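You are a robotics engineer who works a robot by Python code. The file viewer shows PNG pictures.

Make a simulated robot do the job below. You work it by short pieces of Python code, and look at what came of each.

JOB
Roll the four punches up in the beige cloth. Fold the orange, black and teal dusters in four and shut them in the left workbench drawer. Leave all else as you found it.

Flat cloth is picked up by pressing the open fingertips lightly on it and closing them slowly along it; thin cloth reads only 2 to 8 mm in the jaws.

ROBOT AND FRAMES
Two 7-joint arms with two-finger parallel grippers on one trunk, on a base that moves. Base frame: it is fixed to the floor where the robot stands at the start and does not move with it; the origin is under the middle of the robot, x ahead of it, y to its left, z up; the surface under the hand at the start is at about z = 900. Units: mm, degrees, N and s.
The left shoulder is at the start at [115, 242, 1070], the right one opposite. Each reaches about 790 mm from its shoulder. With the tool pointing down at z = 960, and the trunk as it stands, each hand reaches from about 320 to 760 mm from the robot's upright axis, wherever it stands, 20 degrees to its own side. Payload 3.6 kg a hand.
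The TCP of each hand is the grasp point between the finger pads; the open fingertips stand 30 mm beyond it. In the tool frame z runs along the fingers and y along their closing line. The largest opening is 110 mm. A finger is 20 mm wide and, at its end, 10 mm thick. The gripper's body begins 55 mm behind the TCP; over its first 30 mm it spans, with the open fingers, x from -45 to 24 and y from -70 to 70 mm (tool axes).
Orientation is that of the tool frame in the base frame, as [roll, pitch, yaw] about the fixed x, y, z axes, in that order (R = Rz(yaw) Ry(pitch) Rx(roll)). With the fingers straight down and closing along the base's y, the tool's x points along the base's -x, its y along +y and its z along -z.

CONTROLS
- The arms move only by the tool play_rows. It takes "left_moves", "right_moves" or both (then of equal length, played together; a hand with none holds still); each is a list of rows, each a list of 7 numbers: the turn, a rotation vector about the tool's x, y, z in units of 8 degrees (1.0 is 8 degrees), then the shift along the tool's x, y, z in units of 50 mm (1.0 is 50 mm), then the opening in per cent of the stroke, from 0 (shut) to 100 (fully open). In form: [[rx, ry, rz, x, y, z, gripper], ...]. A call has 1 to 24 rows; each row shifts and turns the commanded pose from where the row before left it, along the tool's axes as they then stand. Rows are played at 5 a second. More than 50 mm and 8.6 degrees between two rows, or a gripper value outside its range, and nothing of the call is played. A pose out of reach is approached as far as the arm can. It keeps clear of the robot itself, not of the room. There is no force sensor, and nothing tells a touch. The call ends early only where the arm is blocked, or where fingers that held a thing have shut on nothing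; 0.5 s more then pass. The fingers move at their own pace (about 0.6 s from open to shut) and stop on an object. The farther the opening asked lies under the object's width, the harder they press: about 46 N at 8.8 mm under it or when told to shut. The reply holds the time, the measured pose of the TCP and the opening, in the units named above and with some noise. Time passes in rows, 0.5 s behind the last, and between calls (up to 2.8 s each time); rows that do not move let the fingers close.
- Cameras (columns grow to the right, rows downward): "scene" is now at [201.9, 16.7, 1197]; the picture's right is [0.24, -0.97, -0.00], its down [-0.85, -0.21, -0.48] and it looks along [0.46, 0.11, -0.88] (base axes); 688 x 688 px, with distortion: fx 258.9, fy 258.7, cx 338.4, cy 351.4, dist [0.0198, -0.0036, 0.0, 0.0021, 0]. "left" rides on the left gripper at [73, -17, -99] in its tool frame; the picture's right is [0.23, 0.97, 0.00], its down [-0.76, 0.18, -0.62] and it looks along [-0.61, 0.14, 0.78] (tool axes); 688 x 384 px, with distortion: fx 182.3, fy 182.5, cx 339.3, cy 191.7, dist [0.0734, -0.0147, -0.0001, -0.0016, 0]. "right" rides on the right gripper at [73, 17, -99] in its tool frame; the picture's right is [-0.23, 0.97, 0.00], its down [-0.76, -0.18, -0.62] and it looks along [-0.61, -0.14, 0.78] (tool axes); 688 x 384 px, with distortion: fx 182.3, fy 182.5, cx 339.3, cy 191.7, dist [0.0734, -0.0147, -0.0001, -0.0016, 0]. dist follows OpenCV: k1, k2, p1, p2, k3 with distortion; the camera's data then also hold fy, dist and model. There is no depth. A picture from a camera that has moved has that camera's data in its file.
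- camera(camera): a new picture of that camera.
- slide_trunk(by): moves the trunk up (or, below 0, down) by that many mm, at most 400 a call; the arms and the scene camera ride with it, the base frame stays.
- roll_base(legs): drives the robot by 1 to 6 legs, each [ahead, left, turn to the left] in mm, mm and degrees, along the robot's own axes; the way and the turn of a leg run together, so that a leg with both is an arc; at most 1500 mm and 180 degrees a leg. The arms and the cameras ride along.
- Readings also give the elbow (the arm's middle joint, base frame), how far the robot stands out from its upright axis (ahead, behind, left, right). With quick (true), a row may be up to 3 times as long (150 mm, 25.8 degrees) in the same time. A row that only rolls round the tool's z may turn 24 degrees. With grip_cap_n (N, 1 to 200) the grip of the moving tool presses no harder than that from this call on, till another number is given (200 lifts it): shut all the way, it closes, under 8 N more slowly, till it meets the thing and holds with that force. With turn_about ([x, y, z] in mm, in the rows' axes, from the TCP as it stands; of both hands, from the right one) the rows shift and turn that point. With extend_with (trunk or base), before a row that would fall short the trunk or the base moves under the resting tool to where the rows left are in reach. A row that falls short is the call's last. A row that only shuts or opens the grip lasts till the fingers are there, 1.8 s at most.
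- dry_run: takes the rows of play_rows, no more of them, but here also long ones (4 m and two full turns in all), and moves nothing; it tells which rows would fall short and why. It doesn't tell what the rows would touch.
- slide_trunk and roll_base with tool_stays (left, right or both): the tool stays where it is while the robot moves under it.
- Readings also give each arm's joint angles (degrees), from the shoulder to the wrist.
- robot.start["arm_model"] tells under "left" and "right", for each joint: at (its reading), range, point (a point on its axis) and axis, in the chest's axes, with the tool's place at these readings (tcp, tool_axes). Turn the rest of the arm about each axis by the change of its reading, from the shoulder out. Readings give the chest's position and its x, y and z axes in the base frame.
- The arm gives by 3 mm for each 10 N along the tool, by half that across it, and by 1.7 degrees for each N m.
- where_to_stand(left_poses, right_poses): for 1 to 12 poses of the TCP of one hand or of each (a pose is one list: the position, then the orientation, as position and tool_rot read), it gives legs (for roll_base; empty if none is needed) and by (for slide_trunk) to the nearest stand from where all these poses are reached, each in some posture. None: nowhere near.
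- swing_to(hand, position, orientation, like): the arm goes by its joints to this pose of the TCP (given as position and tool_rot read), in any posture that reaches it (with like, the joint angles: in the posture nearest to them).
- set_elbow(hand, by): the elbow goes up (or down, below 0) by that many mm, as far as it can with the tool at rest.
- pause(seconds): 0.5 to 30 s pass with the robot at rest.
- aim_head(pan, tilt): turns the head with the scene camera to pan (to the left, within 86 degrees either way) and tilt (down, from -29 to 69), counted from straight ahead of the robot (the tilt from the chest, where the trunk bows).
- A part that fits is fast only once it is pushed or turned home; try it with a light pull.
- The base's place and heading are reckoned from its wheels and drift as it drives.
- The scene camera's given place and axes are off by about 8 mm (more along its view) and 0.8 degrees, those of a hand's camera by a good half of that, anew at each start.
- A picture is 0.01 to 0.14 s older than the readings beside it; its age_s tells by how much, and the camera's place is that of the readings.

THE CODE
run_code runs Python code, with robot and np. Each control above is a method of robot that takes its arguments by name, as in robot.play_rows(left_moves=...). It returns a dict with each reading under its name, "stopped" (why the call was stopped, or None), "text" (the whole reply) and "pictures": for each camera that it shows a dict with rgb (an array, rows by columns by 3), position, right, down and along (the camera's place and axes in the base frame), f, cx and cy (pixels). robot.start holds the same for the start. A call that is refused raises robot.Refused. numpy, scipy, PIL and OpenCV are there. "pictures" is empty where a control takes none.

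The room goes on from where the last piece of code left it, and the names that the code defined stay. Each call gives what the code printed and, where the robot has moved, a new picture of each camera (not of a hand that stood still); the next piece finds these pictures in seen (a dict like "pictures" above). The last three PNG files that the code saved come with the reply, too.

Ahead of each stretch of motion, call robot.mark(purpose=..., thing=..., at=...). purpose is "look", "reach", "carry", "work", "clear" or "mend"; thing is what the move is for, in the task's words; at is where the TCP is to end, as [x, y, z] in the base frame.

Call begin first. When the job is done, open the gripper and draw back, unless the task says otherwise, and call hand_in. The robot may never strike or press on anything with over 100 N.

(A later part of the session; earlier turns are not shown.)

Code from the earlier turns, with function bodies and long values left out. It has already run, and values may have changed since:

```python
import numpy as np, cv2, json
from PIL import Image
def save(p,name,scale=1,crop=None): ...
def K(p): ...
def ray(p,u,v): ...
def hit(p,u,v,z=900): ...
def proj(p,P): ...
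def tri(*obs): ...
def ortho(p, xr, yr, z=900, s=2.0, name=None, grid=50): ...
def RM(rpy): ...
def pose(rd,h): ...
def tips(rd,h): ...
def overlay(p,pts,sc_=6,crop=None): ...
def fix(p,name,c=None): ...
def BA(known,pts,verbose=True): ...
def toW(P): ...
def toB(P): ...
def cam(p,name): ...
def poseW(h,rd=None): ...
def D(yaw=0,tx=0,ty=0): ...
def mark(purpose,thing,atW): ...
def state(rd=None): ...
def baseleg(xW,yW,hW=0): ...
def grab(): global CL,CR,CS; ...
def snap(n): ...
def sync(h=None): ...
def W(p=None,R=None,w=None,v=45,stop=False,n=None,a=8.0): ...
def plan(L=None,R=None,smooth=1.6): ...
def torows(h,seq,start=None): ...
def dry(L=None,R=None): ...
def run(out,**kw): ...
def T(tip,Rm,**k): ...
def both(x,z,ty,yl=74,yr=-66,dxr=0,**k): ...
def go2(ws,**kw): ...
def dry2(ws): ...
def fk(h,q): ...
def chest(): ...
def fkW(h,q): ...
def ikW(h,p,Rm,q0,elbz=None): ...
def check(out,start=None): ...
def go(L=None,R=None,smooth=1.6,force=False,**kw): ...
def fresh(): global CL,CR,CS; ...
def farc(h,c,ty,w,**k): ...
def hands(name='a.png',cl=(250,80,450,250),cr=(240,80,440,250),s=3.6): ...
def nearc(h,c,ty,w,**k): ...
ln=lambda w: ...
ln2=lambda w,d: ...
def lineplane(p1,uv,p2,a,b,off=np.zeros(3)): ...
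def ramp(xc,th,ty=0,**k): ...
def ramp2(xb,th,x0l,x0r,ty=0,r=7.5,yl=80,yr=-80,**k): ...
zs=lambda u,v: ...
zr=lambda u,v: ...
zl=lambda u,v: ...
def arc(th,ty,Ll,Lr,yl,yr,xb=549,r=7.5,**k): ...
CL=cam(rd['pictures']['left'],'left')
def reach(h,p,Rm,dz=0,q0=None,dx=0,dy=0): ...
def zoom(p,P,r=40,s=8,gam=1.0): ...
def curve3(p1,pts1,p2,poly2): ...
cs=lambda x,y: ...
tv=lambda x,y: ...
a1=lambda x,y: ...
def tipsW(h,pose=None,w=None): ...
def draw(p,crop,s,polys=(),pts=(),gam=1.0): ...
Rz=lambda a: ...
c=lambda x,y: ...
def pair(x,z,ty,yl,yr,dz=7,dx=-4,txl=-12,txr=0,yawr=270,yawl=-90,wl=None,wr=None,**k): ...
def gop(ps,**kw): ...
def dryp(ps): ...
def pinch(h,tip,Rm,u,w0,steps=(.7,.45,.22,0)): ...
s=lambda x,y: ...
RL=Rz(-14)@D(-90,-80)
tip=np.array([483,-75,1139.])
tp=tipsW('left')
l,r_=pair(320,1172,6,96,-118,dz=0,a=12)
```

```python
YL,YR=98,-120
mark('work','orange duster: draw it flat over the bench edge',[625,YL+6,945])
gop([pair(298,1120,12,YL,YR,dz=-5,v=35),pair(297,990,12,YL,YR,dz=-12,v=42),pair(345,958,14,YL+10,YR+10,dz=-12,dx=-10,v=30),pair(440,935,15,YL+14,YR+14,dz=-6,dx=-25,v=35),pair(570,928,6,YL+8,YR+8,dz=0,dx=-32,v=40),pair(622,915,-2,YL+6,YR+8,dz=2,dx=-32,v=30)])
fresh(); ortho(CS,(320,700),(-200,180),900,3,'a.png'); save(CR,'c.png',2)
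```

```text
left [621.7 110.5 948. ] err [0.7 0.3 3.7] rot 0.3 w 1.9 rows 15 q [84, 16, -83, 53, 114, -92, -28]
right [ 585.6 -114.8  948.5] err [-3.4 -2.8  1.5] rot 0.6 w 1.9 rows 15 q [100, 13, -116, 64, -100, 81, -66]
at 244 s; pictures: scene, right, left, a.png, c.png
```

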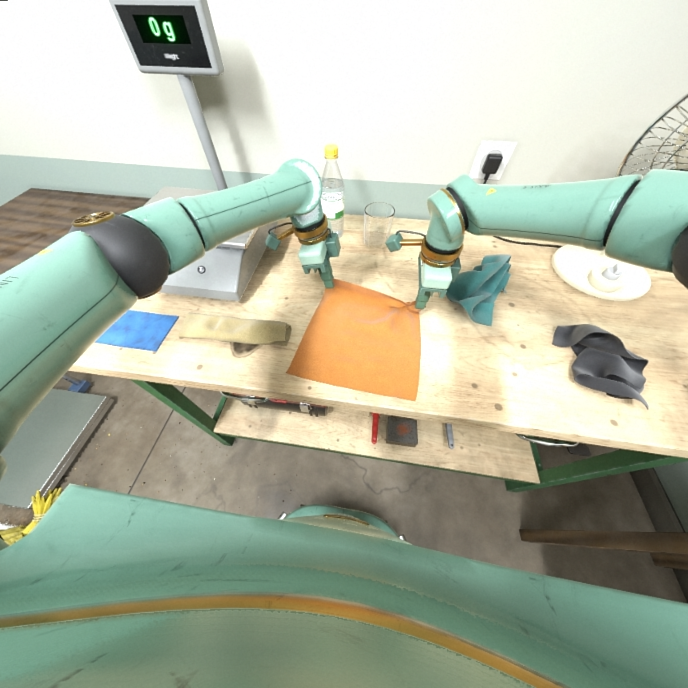

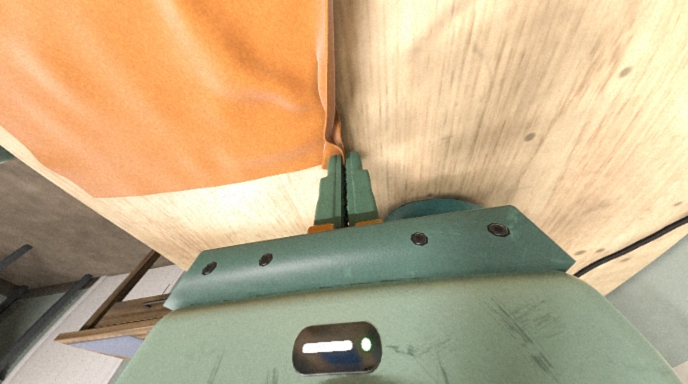

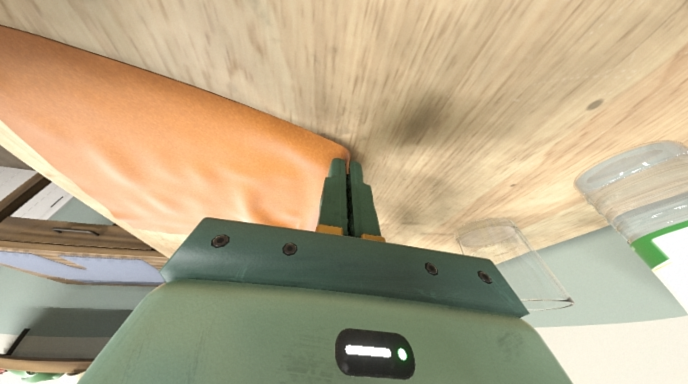

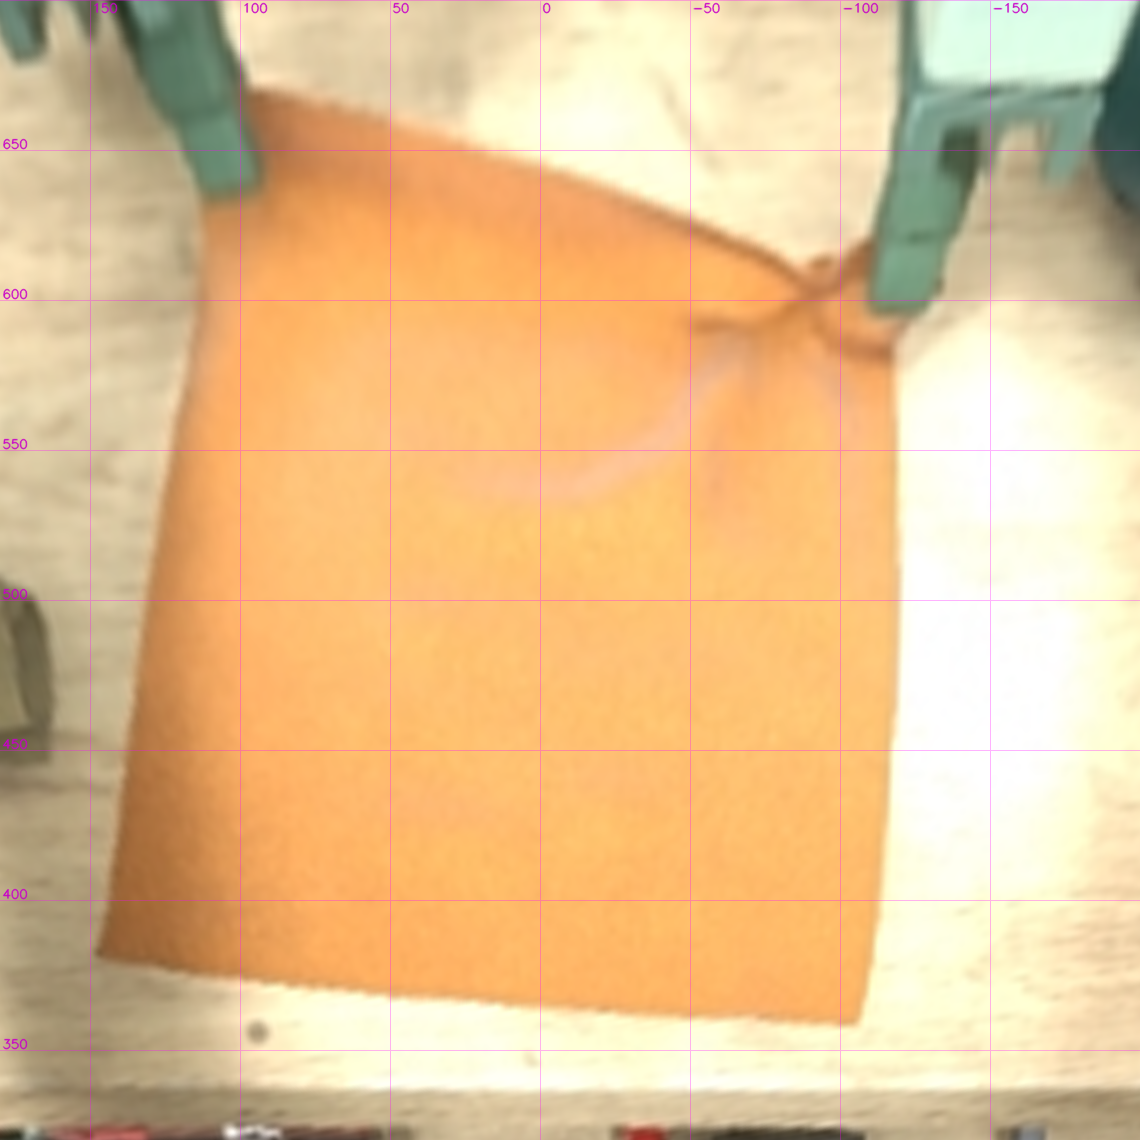

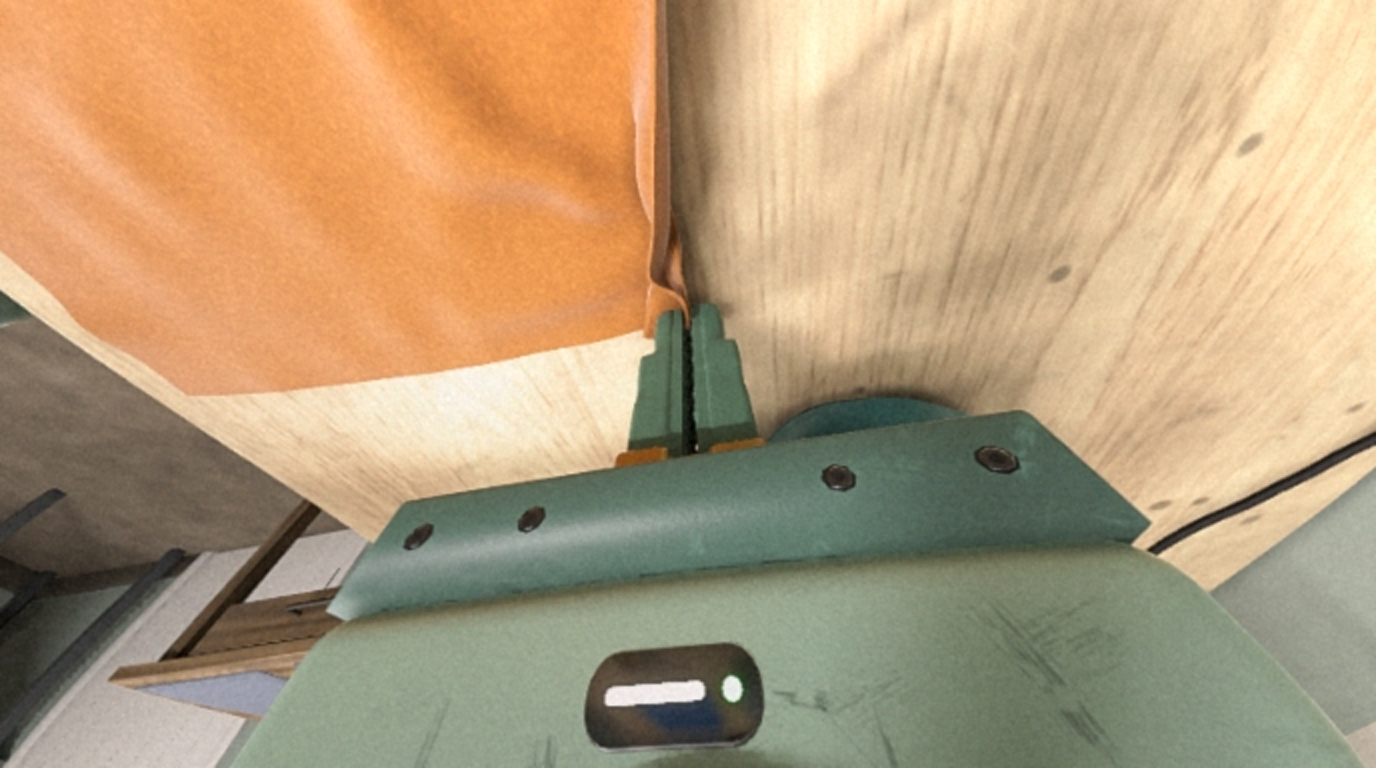

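```python
go(R=[T([620,-124,912],D(280,0,-2),v=15)])
fresh(); ortho(CS,(320,700),(-200,180),900,3,'a.png'); Image.fromarray(np.hstack([draw(CS,(380,270,460,350),10),draw(CR,(295,95,375,175),10)])).save('b.png')
```

```text
right [ 616.1 -125.   943.3] err [-2.9 -1.   1.3] rot 0.4 w 1.9 rows 3 q [98, 10, -116, 51, -97, 83, -86]
at 245 s; pictures: scene, right, a.png, b.png
```

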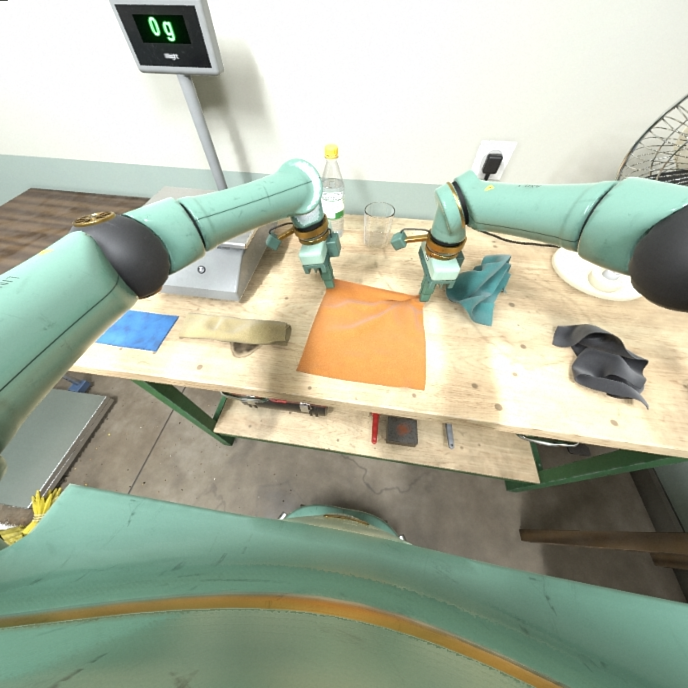

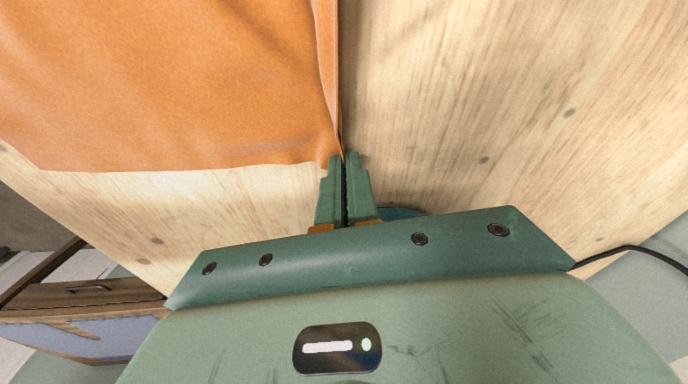

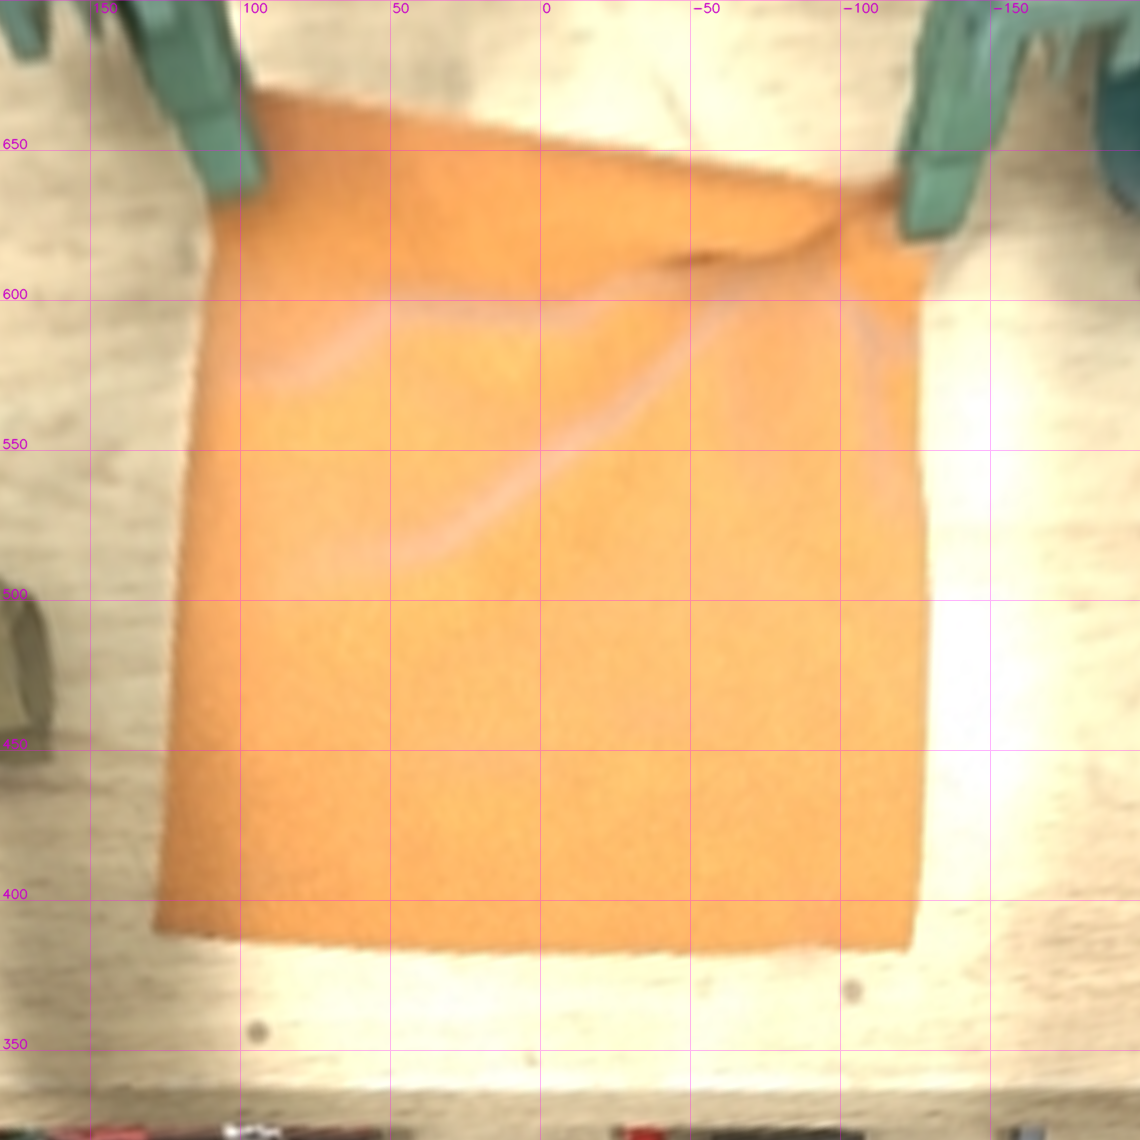

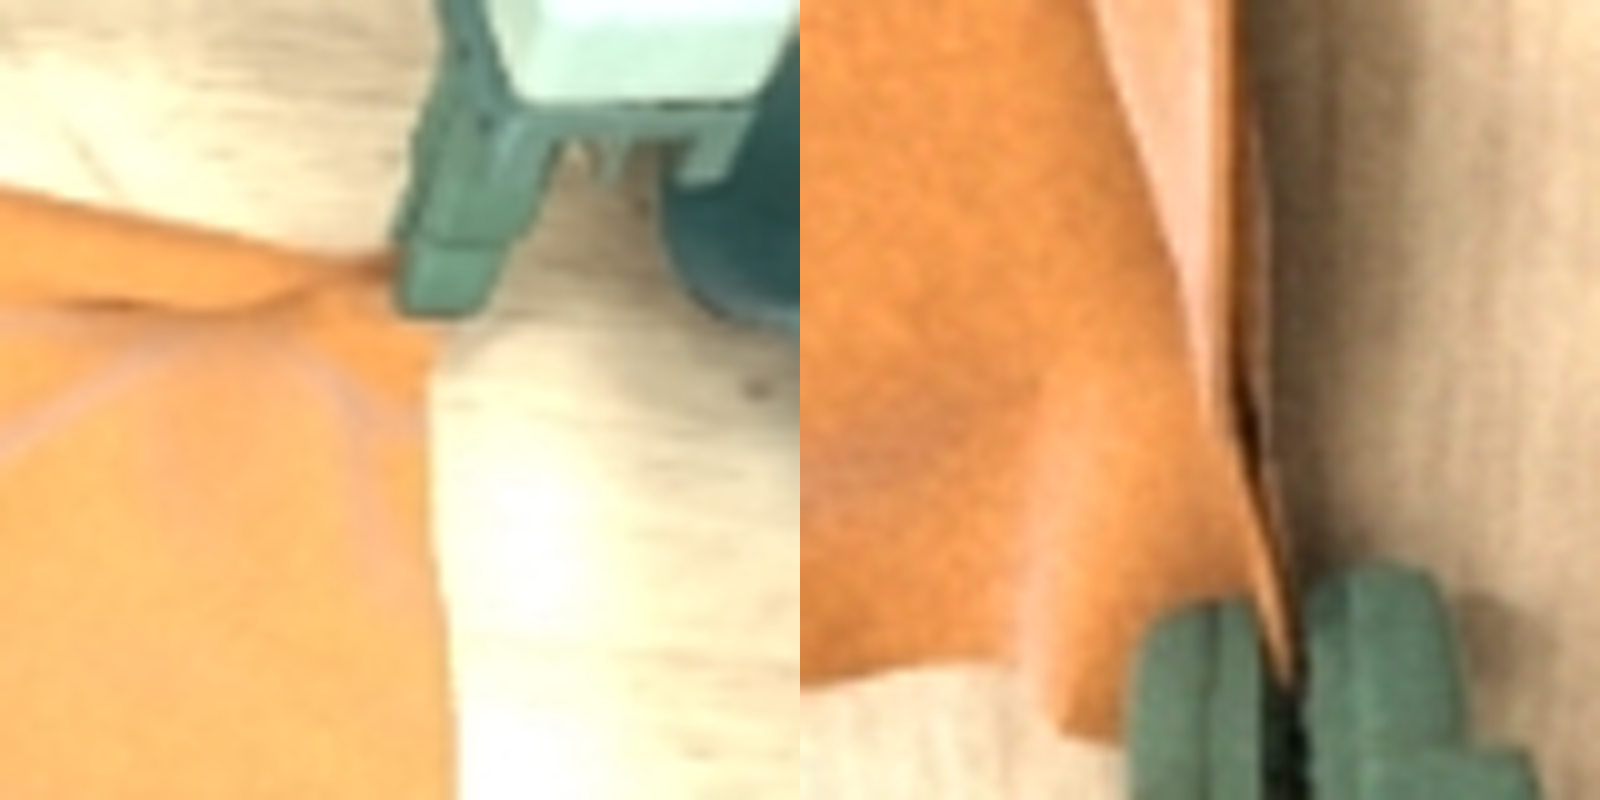

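```python
mark('mend','right corner of the orange duster',[630,-124,975])
Rr=D(275,0,-3)
go(R=[T([630,-124,913],Rr,w=22,n=2),T([640,-124,922],Rr,w=28,n=1),T([632,-124,950],D(270,0,-3),w=28)])
fresh(); ortho(CS,(320,700),(-200,180),900,3,'a.png'); Image.fromarray(np.hstack([draw(CS,(370,260,470,360),8),draw(CR,(270,70,390,190),6.667)[:800]])).save('b.png')
```

```text
right [ 627.5 -125.8  981.5] err [-2.9 -1.8  1.5] rot 0.6 w 28.9 rows 4 q [101, 9, -116, 49, -97, 87, -79]
at 247 s; pictures: scene, right, a.png, b.png
```

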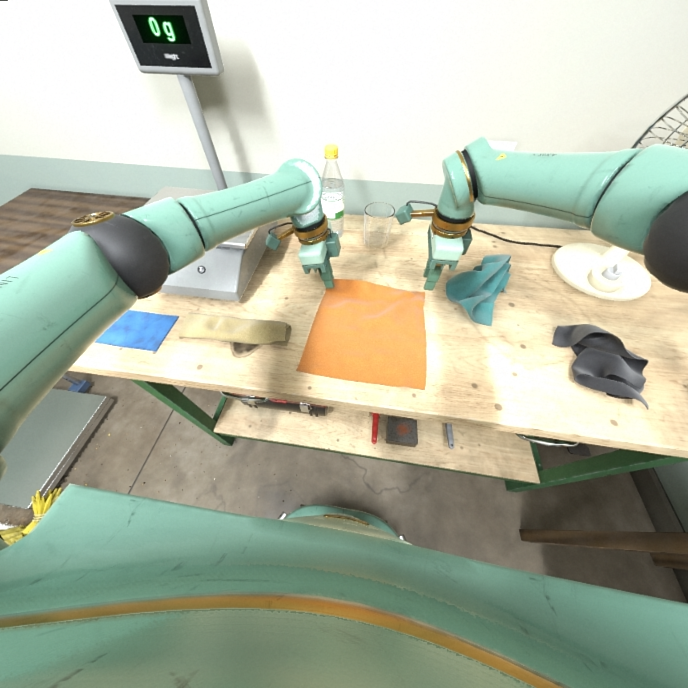

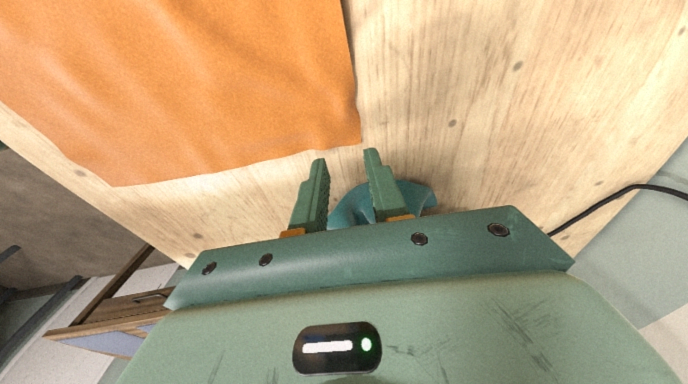

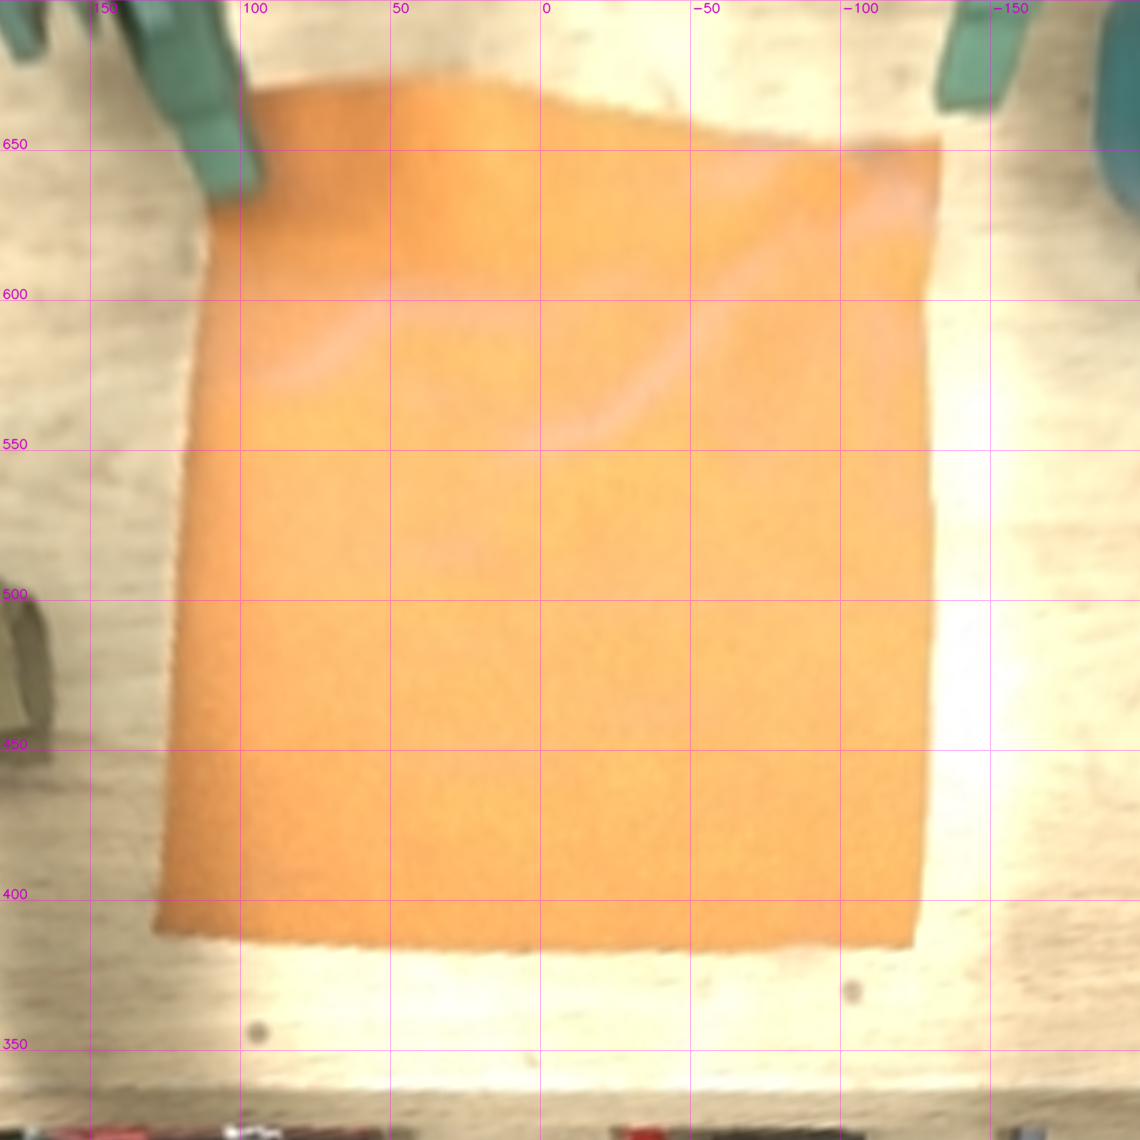

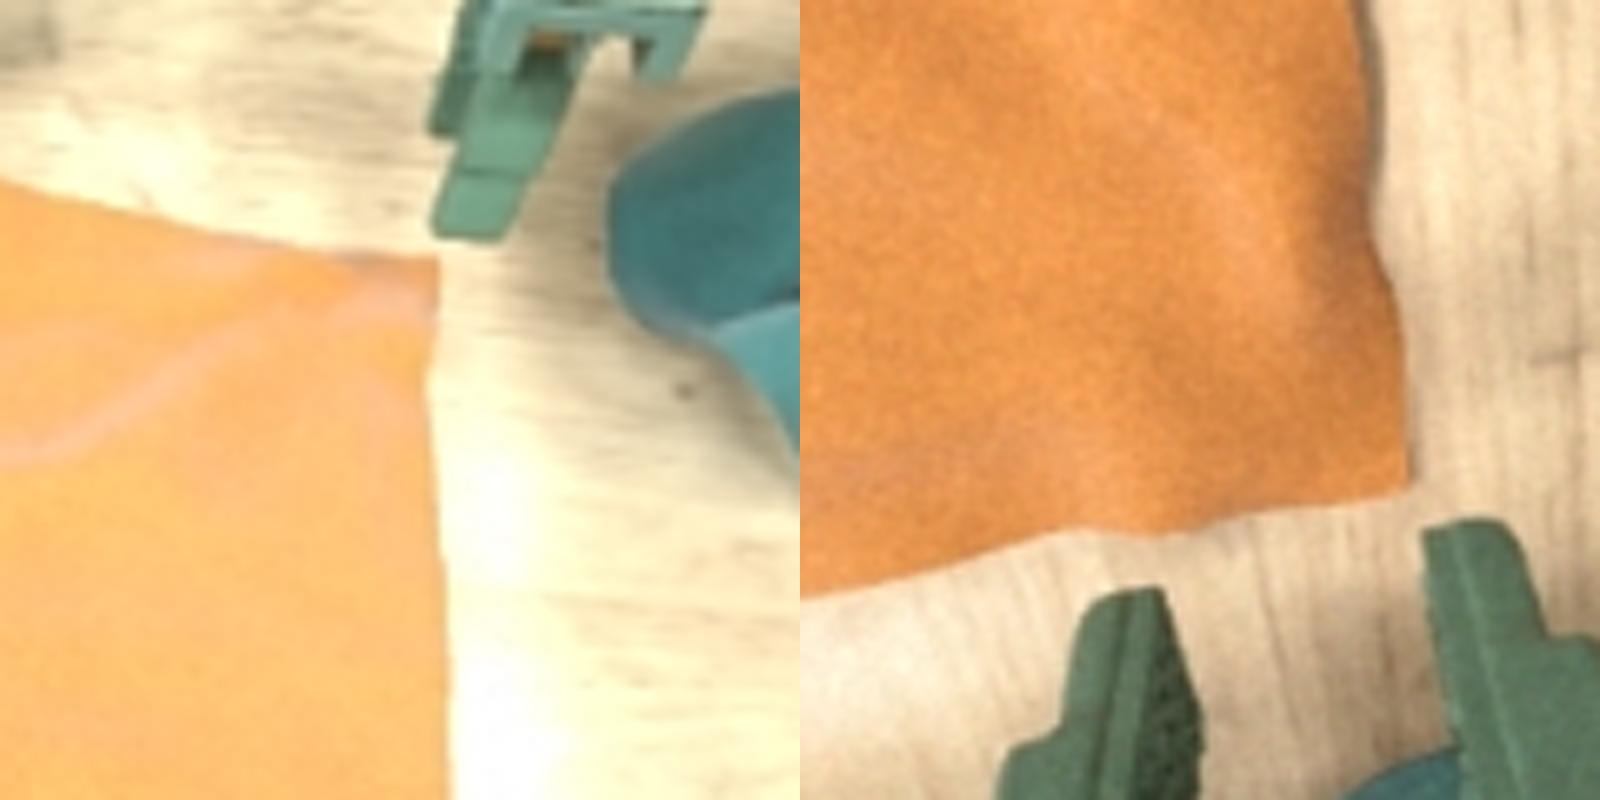

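```python
c=hit(CR,361,142.3,902); print(c,hit(CR,356,106,902))
Rr=D(270,0,-3)
tip=np.array([c[0]-6.5+2.9,c[1]+10+1.8,898.0]); print(tip)
mark('reach','right corner of the orange duster',tip+[0,0,30])
go(R=[T(tip+[0,0,25],Rr,w=22,v=30),T(tip,Rr,v=15)])
fresh()
tp=tipsW('right')
Image.fromarray(np.hstack([draw(CR,(280,90,400,210),6,tp),draw(CS,(370,240,490,360),6,tp)])).save('a.png')
```

```text
[ 646.  -133.5  902. ] [646.5 -99.1 902. ]
[ 642.4 -121.7  898. ]
right [ 637.6 -124.1  934. ] err [-3.2 -2.4  6. ] rot 0.6 w 21.9 rows 3 q [94, 4, -116, 36, -96, 84, -84]
at 248 s; pictures: scene, right, a.png
```

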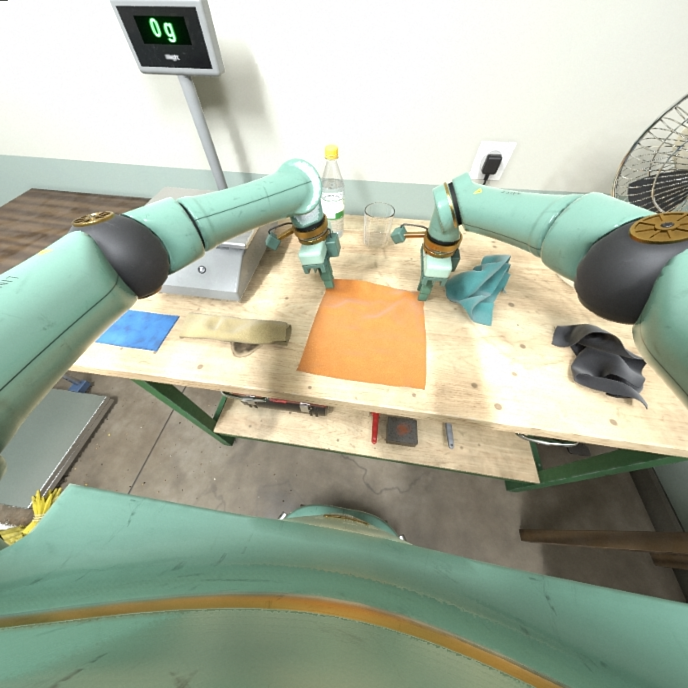

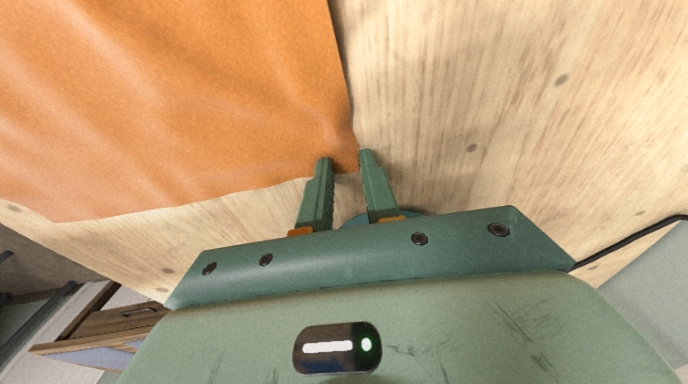

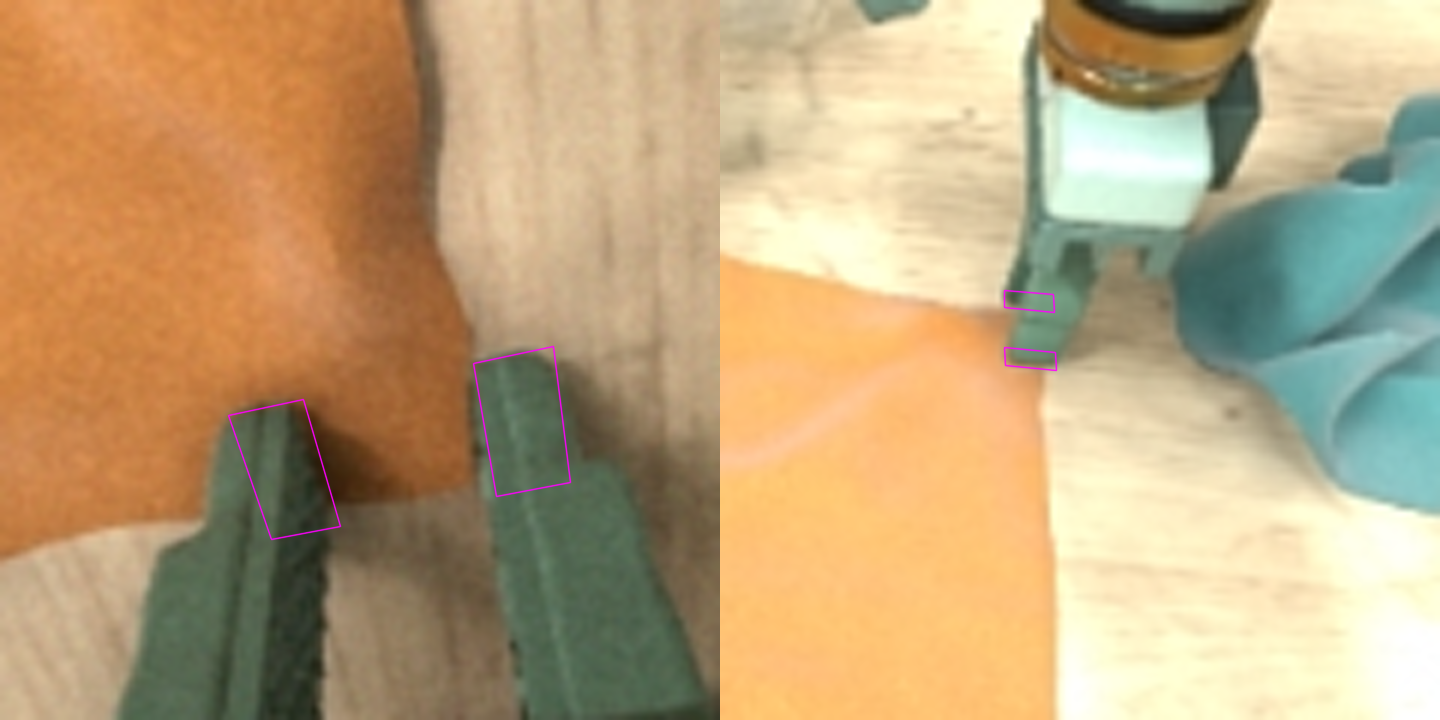

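```python
Rr=D(270,0,-1.5); tip2=tip+[2,0,1.2]
go(R=[T(tip2,Rr,w=26,n=1)]+pinch('right',tip2,Rr,np.array([-1.,0,0]),26),smooth=0)
fresh()
tp=tipsW('right')
Image.fromarray(np.hstack([draw(CR,(280,90,400,210),6,tp),draw(CS,(370,240,490,360),6,tp)])).save('a.png')
```

```text
right [ 627.8 -124.1  933.5] err [-2.9 -2.4  4.3] rot 0.2 w 1.6 rows 7 q [95, 6, -116, 42, -96, 84, -82]
at 249 s; pictures: scene, right, a.png
```

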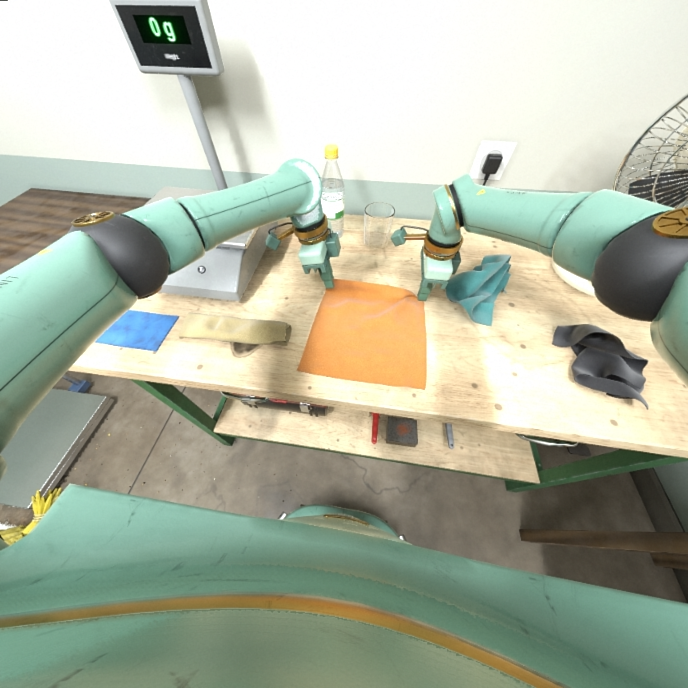

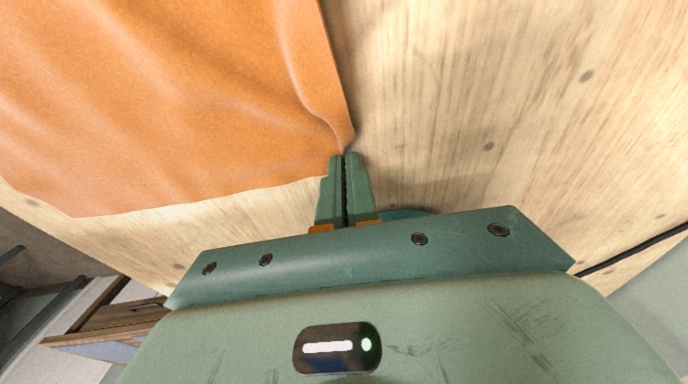

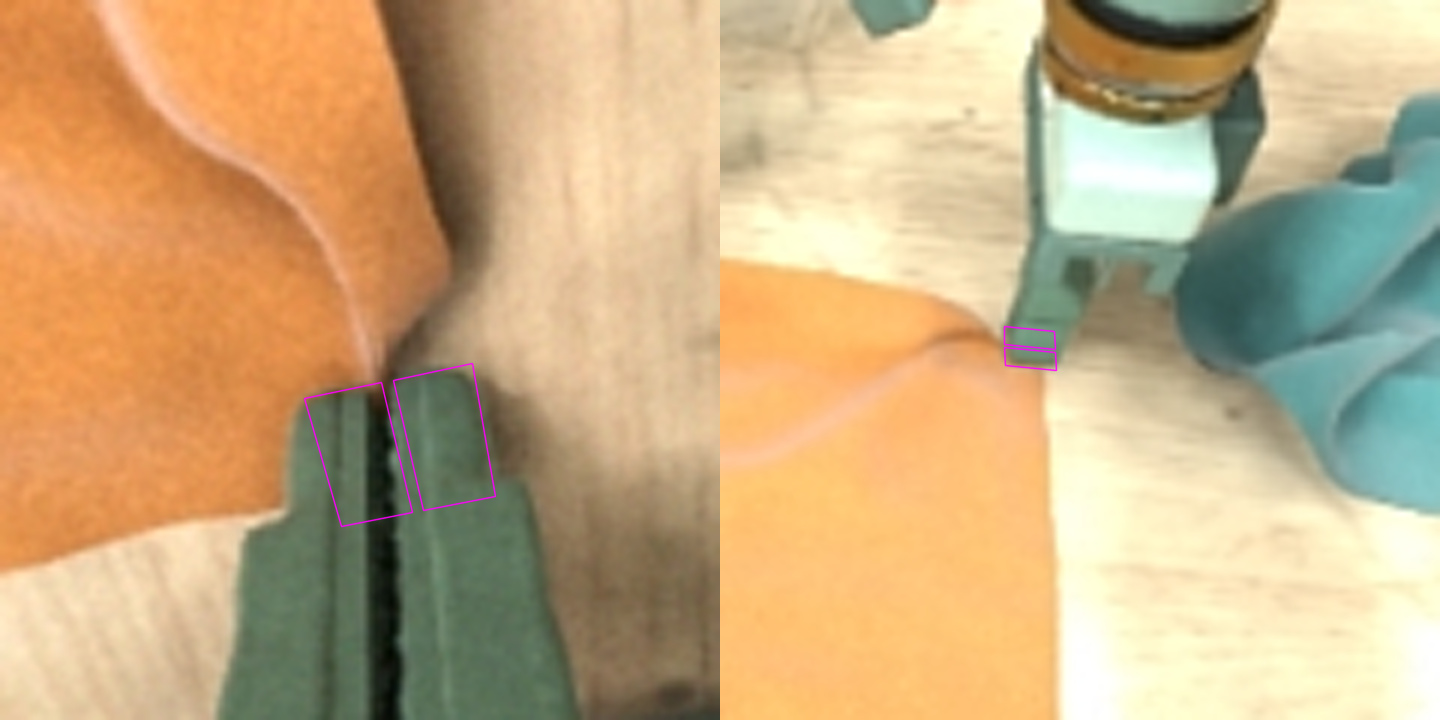

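```python
mark('work','orange duster: first fold',[410,120,942])
gop([pair(595,965,-6,106,-119,dx=8,dz=0,v=30),pair(545,992,-10,109,-116,dx=10,dz=-2,v=30),pair(490,988,-14,112,-113,dx=12,dz=-2,v=30),pair(447,958,-18,114,-111,dx=14,dz=0,v=30),pair(420,914,-20,116,-109,dx=14,dz=2,v=25)])
fresh(); ortho(CS,(320,600),(-200,180),903,3,'a.png'); save(CL,'b.png',2); save(CR,'c.png',2)
```

```text
left [411.3 123.1 944. ] err [1.3 0.9 2.4] rot 0.3 w 1.9 rows 11 q [79, 46, -94, 130, 76, -85, 21]
right [ 421.2 -111.9  946.2] err [-2.6 -2.9  2. ] rot 0.7 w 1.6 rows 11 q [109, 26, -124, 123, -139, 76, -7]
at 253 s; pictures: scene, right, left, a.png, b.png, c.png
```

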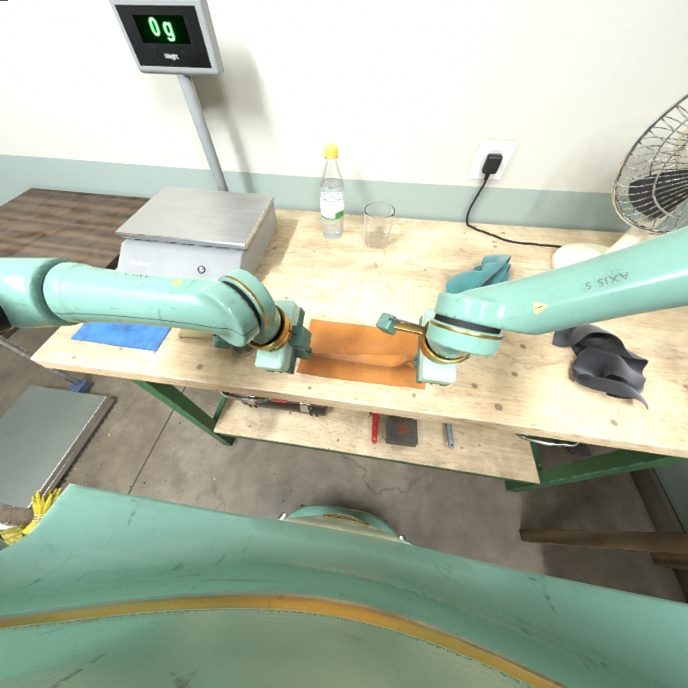

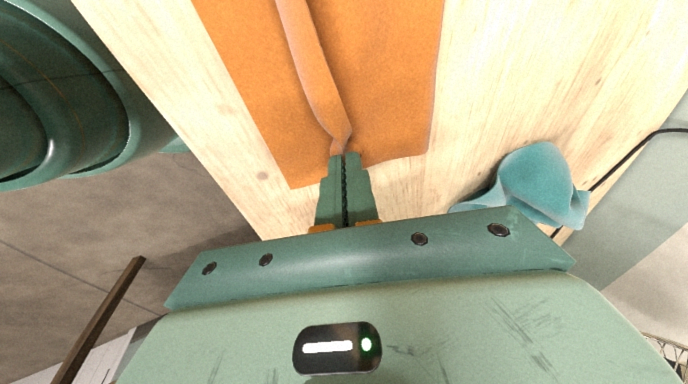

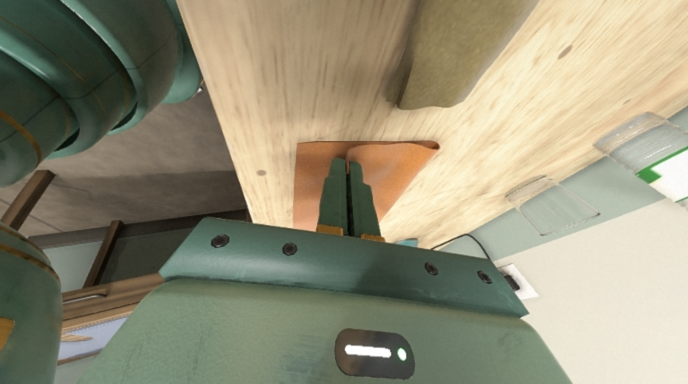

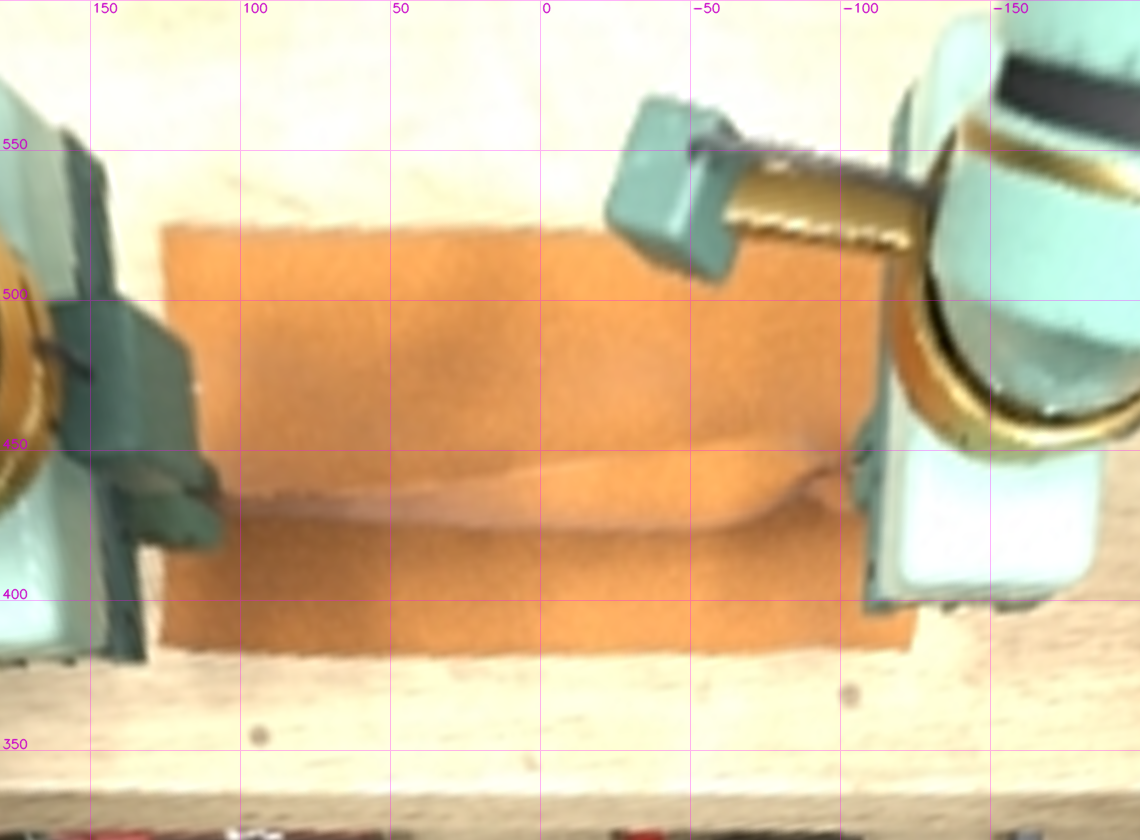

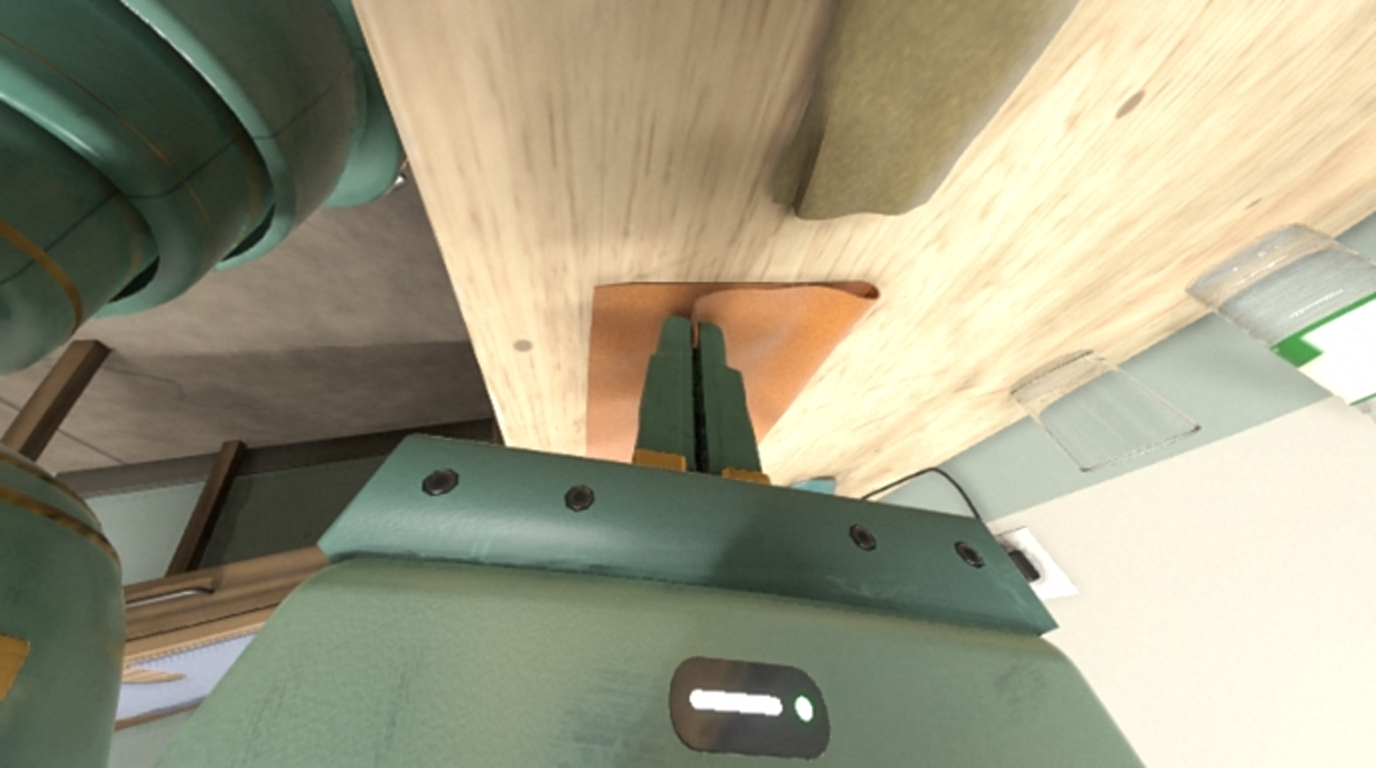

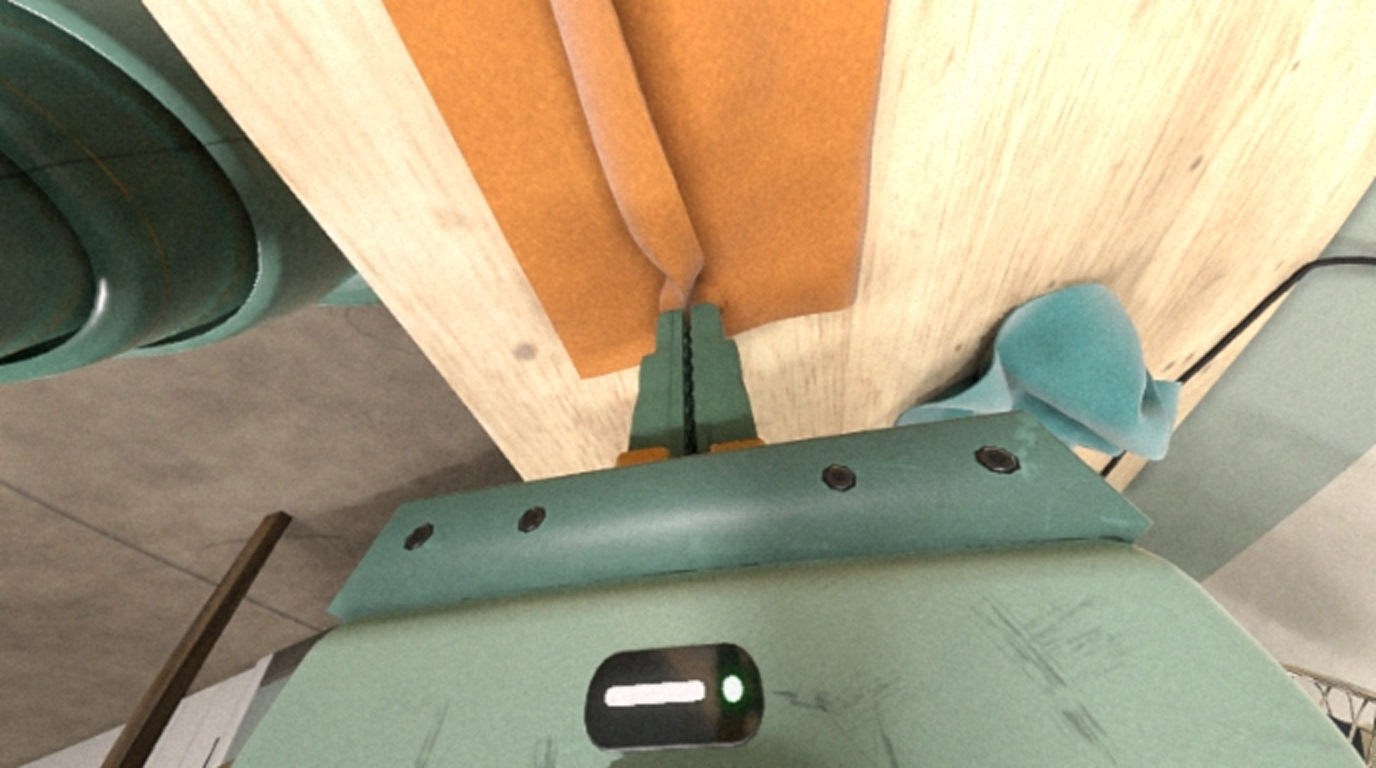

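```python
mark('clear','orange duster',[440,-20,1000])
RLa=D(-90,-12,-22); RRa=D(270,0,-22)
pl=np.array([418,116,910.]); pr=np.array([430,-110,912.])
go(L=[T(pl,RLa,n=1,stop=True),T(pl+[-10,0,4],RLa,w=22,n=2),T(pl+[-28,0,11],RLa,w=26,n=2),T(pl+[-20,-5,55],D(-95,-6,-12),w=28),T([440,40,985],D(-125,0,-4),w=28,a=12)],
   R=[T(pr,RRa,n=1,stop=True),T(pr+[-10,0,3],RRa,w=22,n=2),T(pr+[-32,0,10],RRa,w=26,n=2),T(pr+[-20,-25,55],D(270,0,-12),w=28),T([470,-260,1000],D(270,0,-5),w=28)],quick=True)
fresh(); ortho(CS,(320,600),(-200,180),903,3,'a.png'); save(CL,'b.png',2); save(CR,'c.png',2)
```

```text
left [ 437.8   41.4 1016.9] err [-0.2  1.4  2. ] rot 0.4 w 27.1 rows 10 q [96, 21, -92, 106, 118, -106, -7]
right [ 465.3 -261.6 1032.6] err [-2.1 -1.6  2.7] rot 0.5 w 27.1 rows 10 q [124, 50, -125, 111, -106, 81, -58]
at 255 s; pictures: scene, right, left, a.png, b.png, c.png
```

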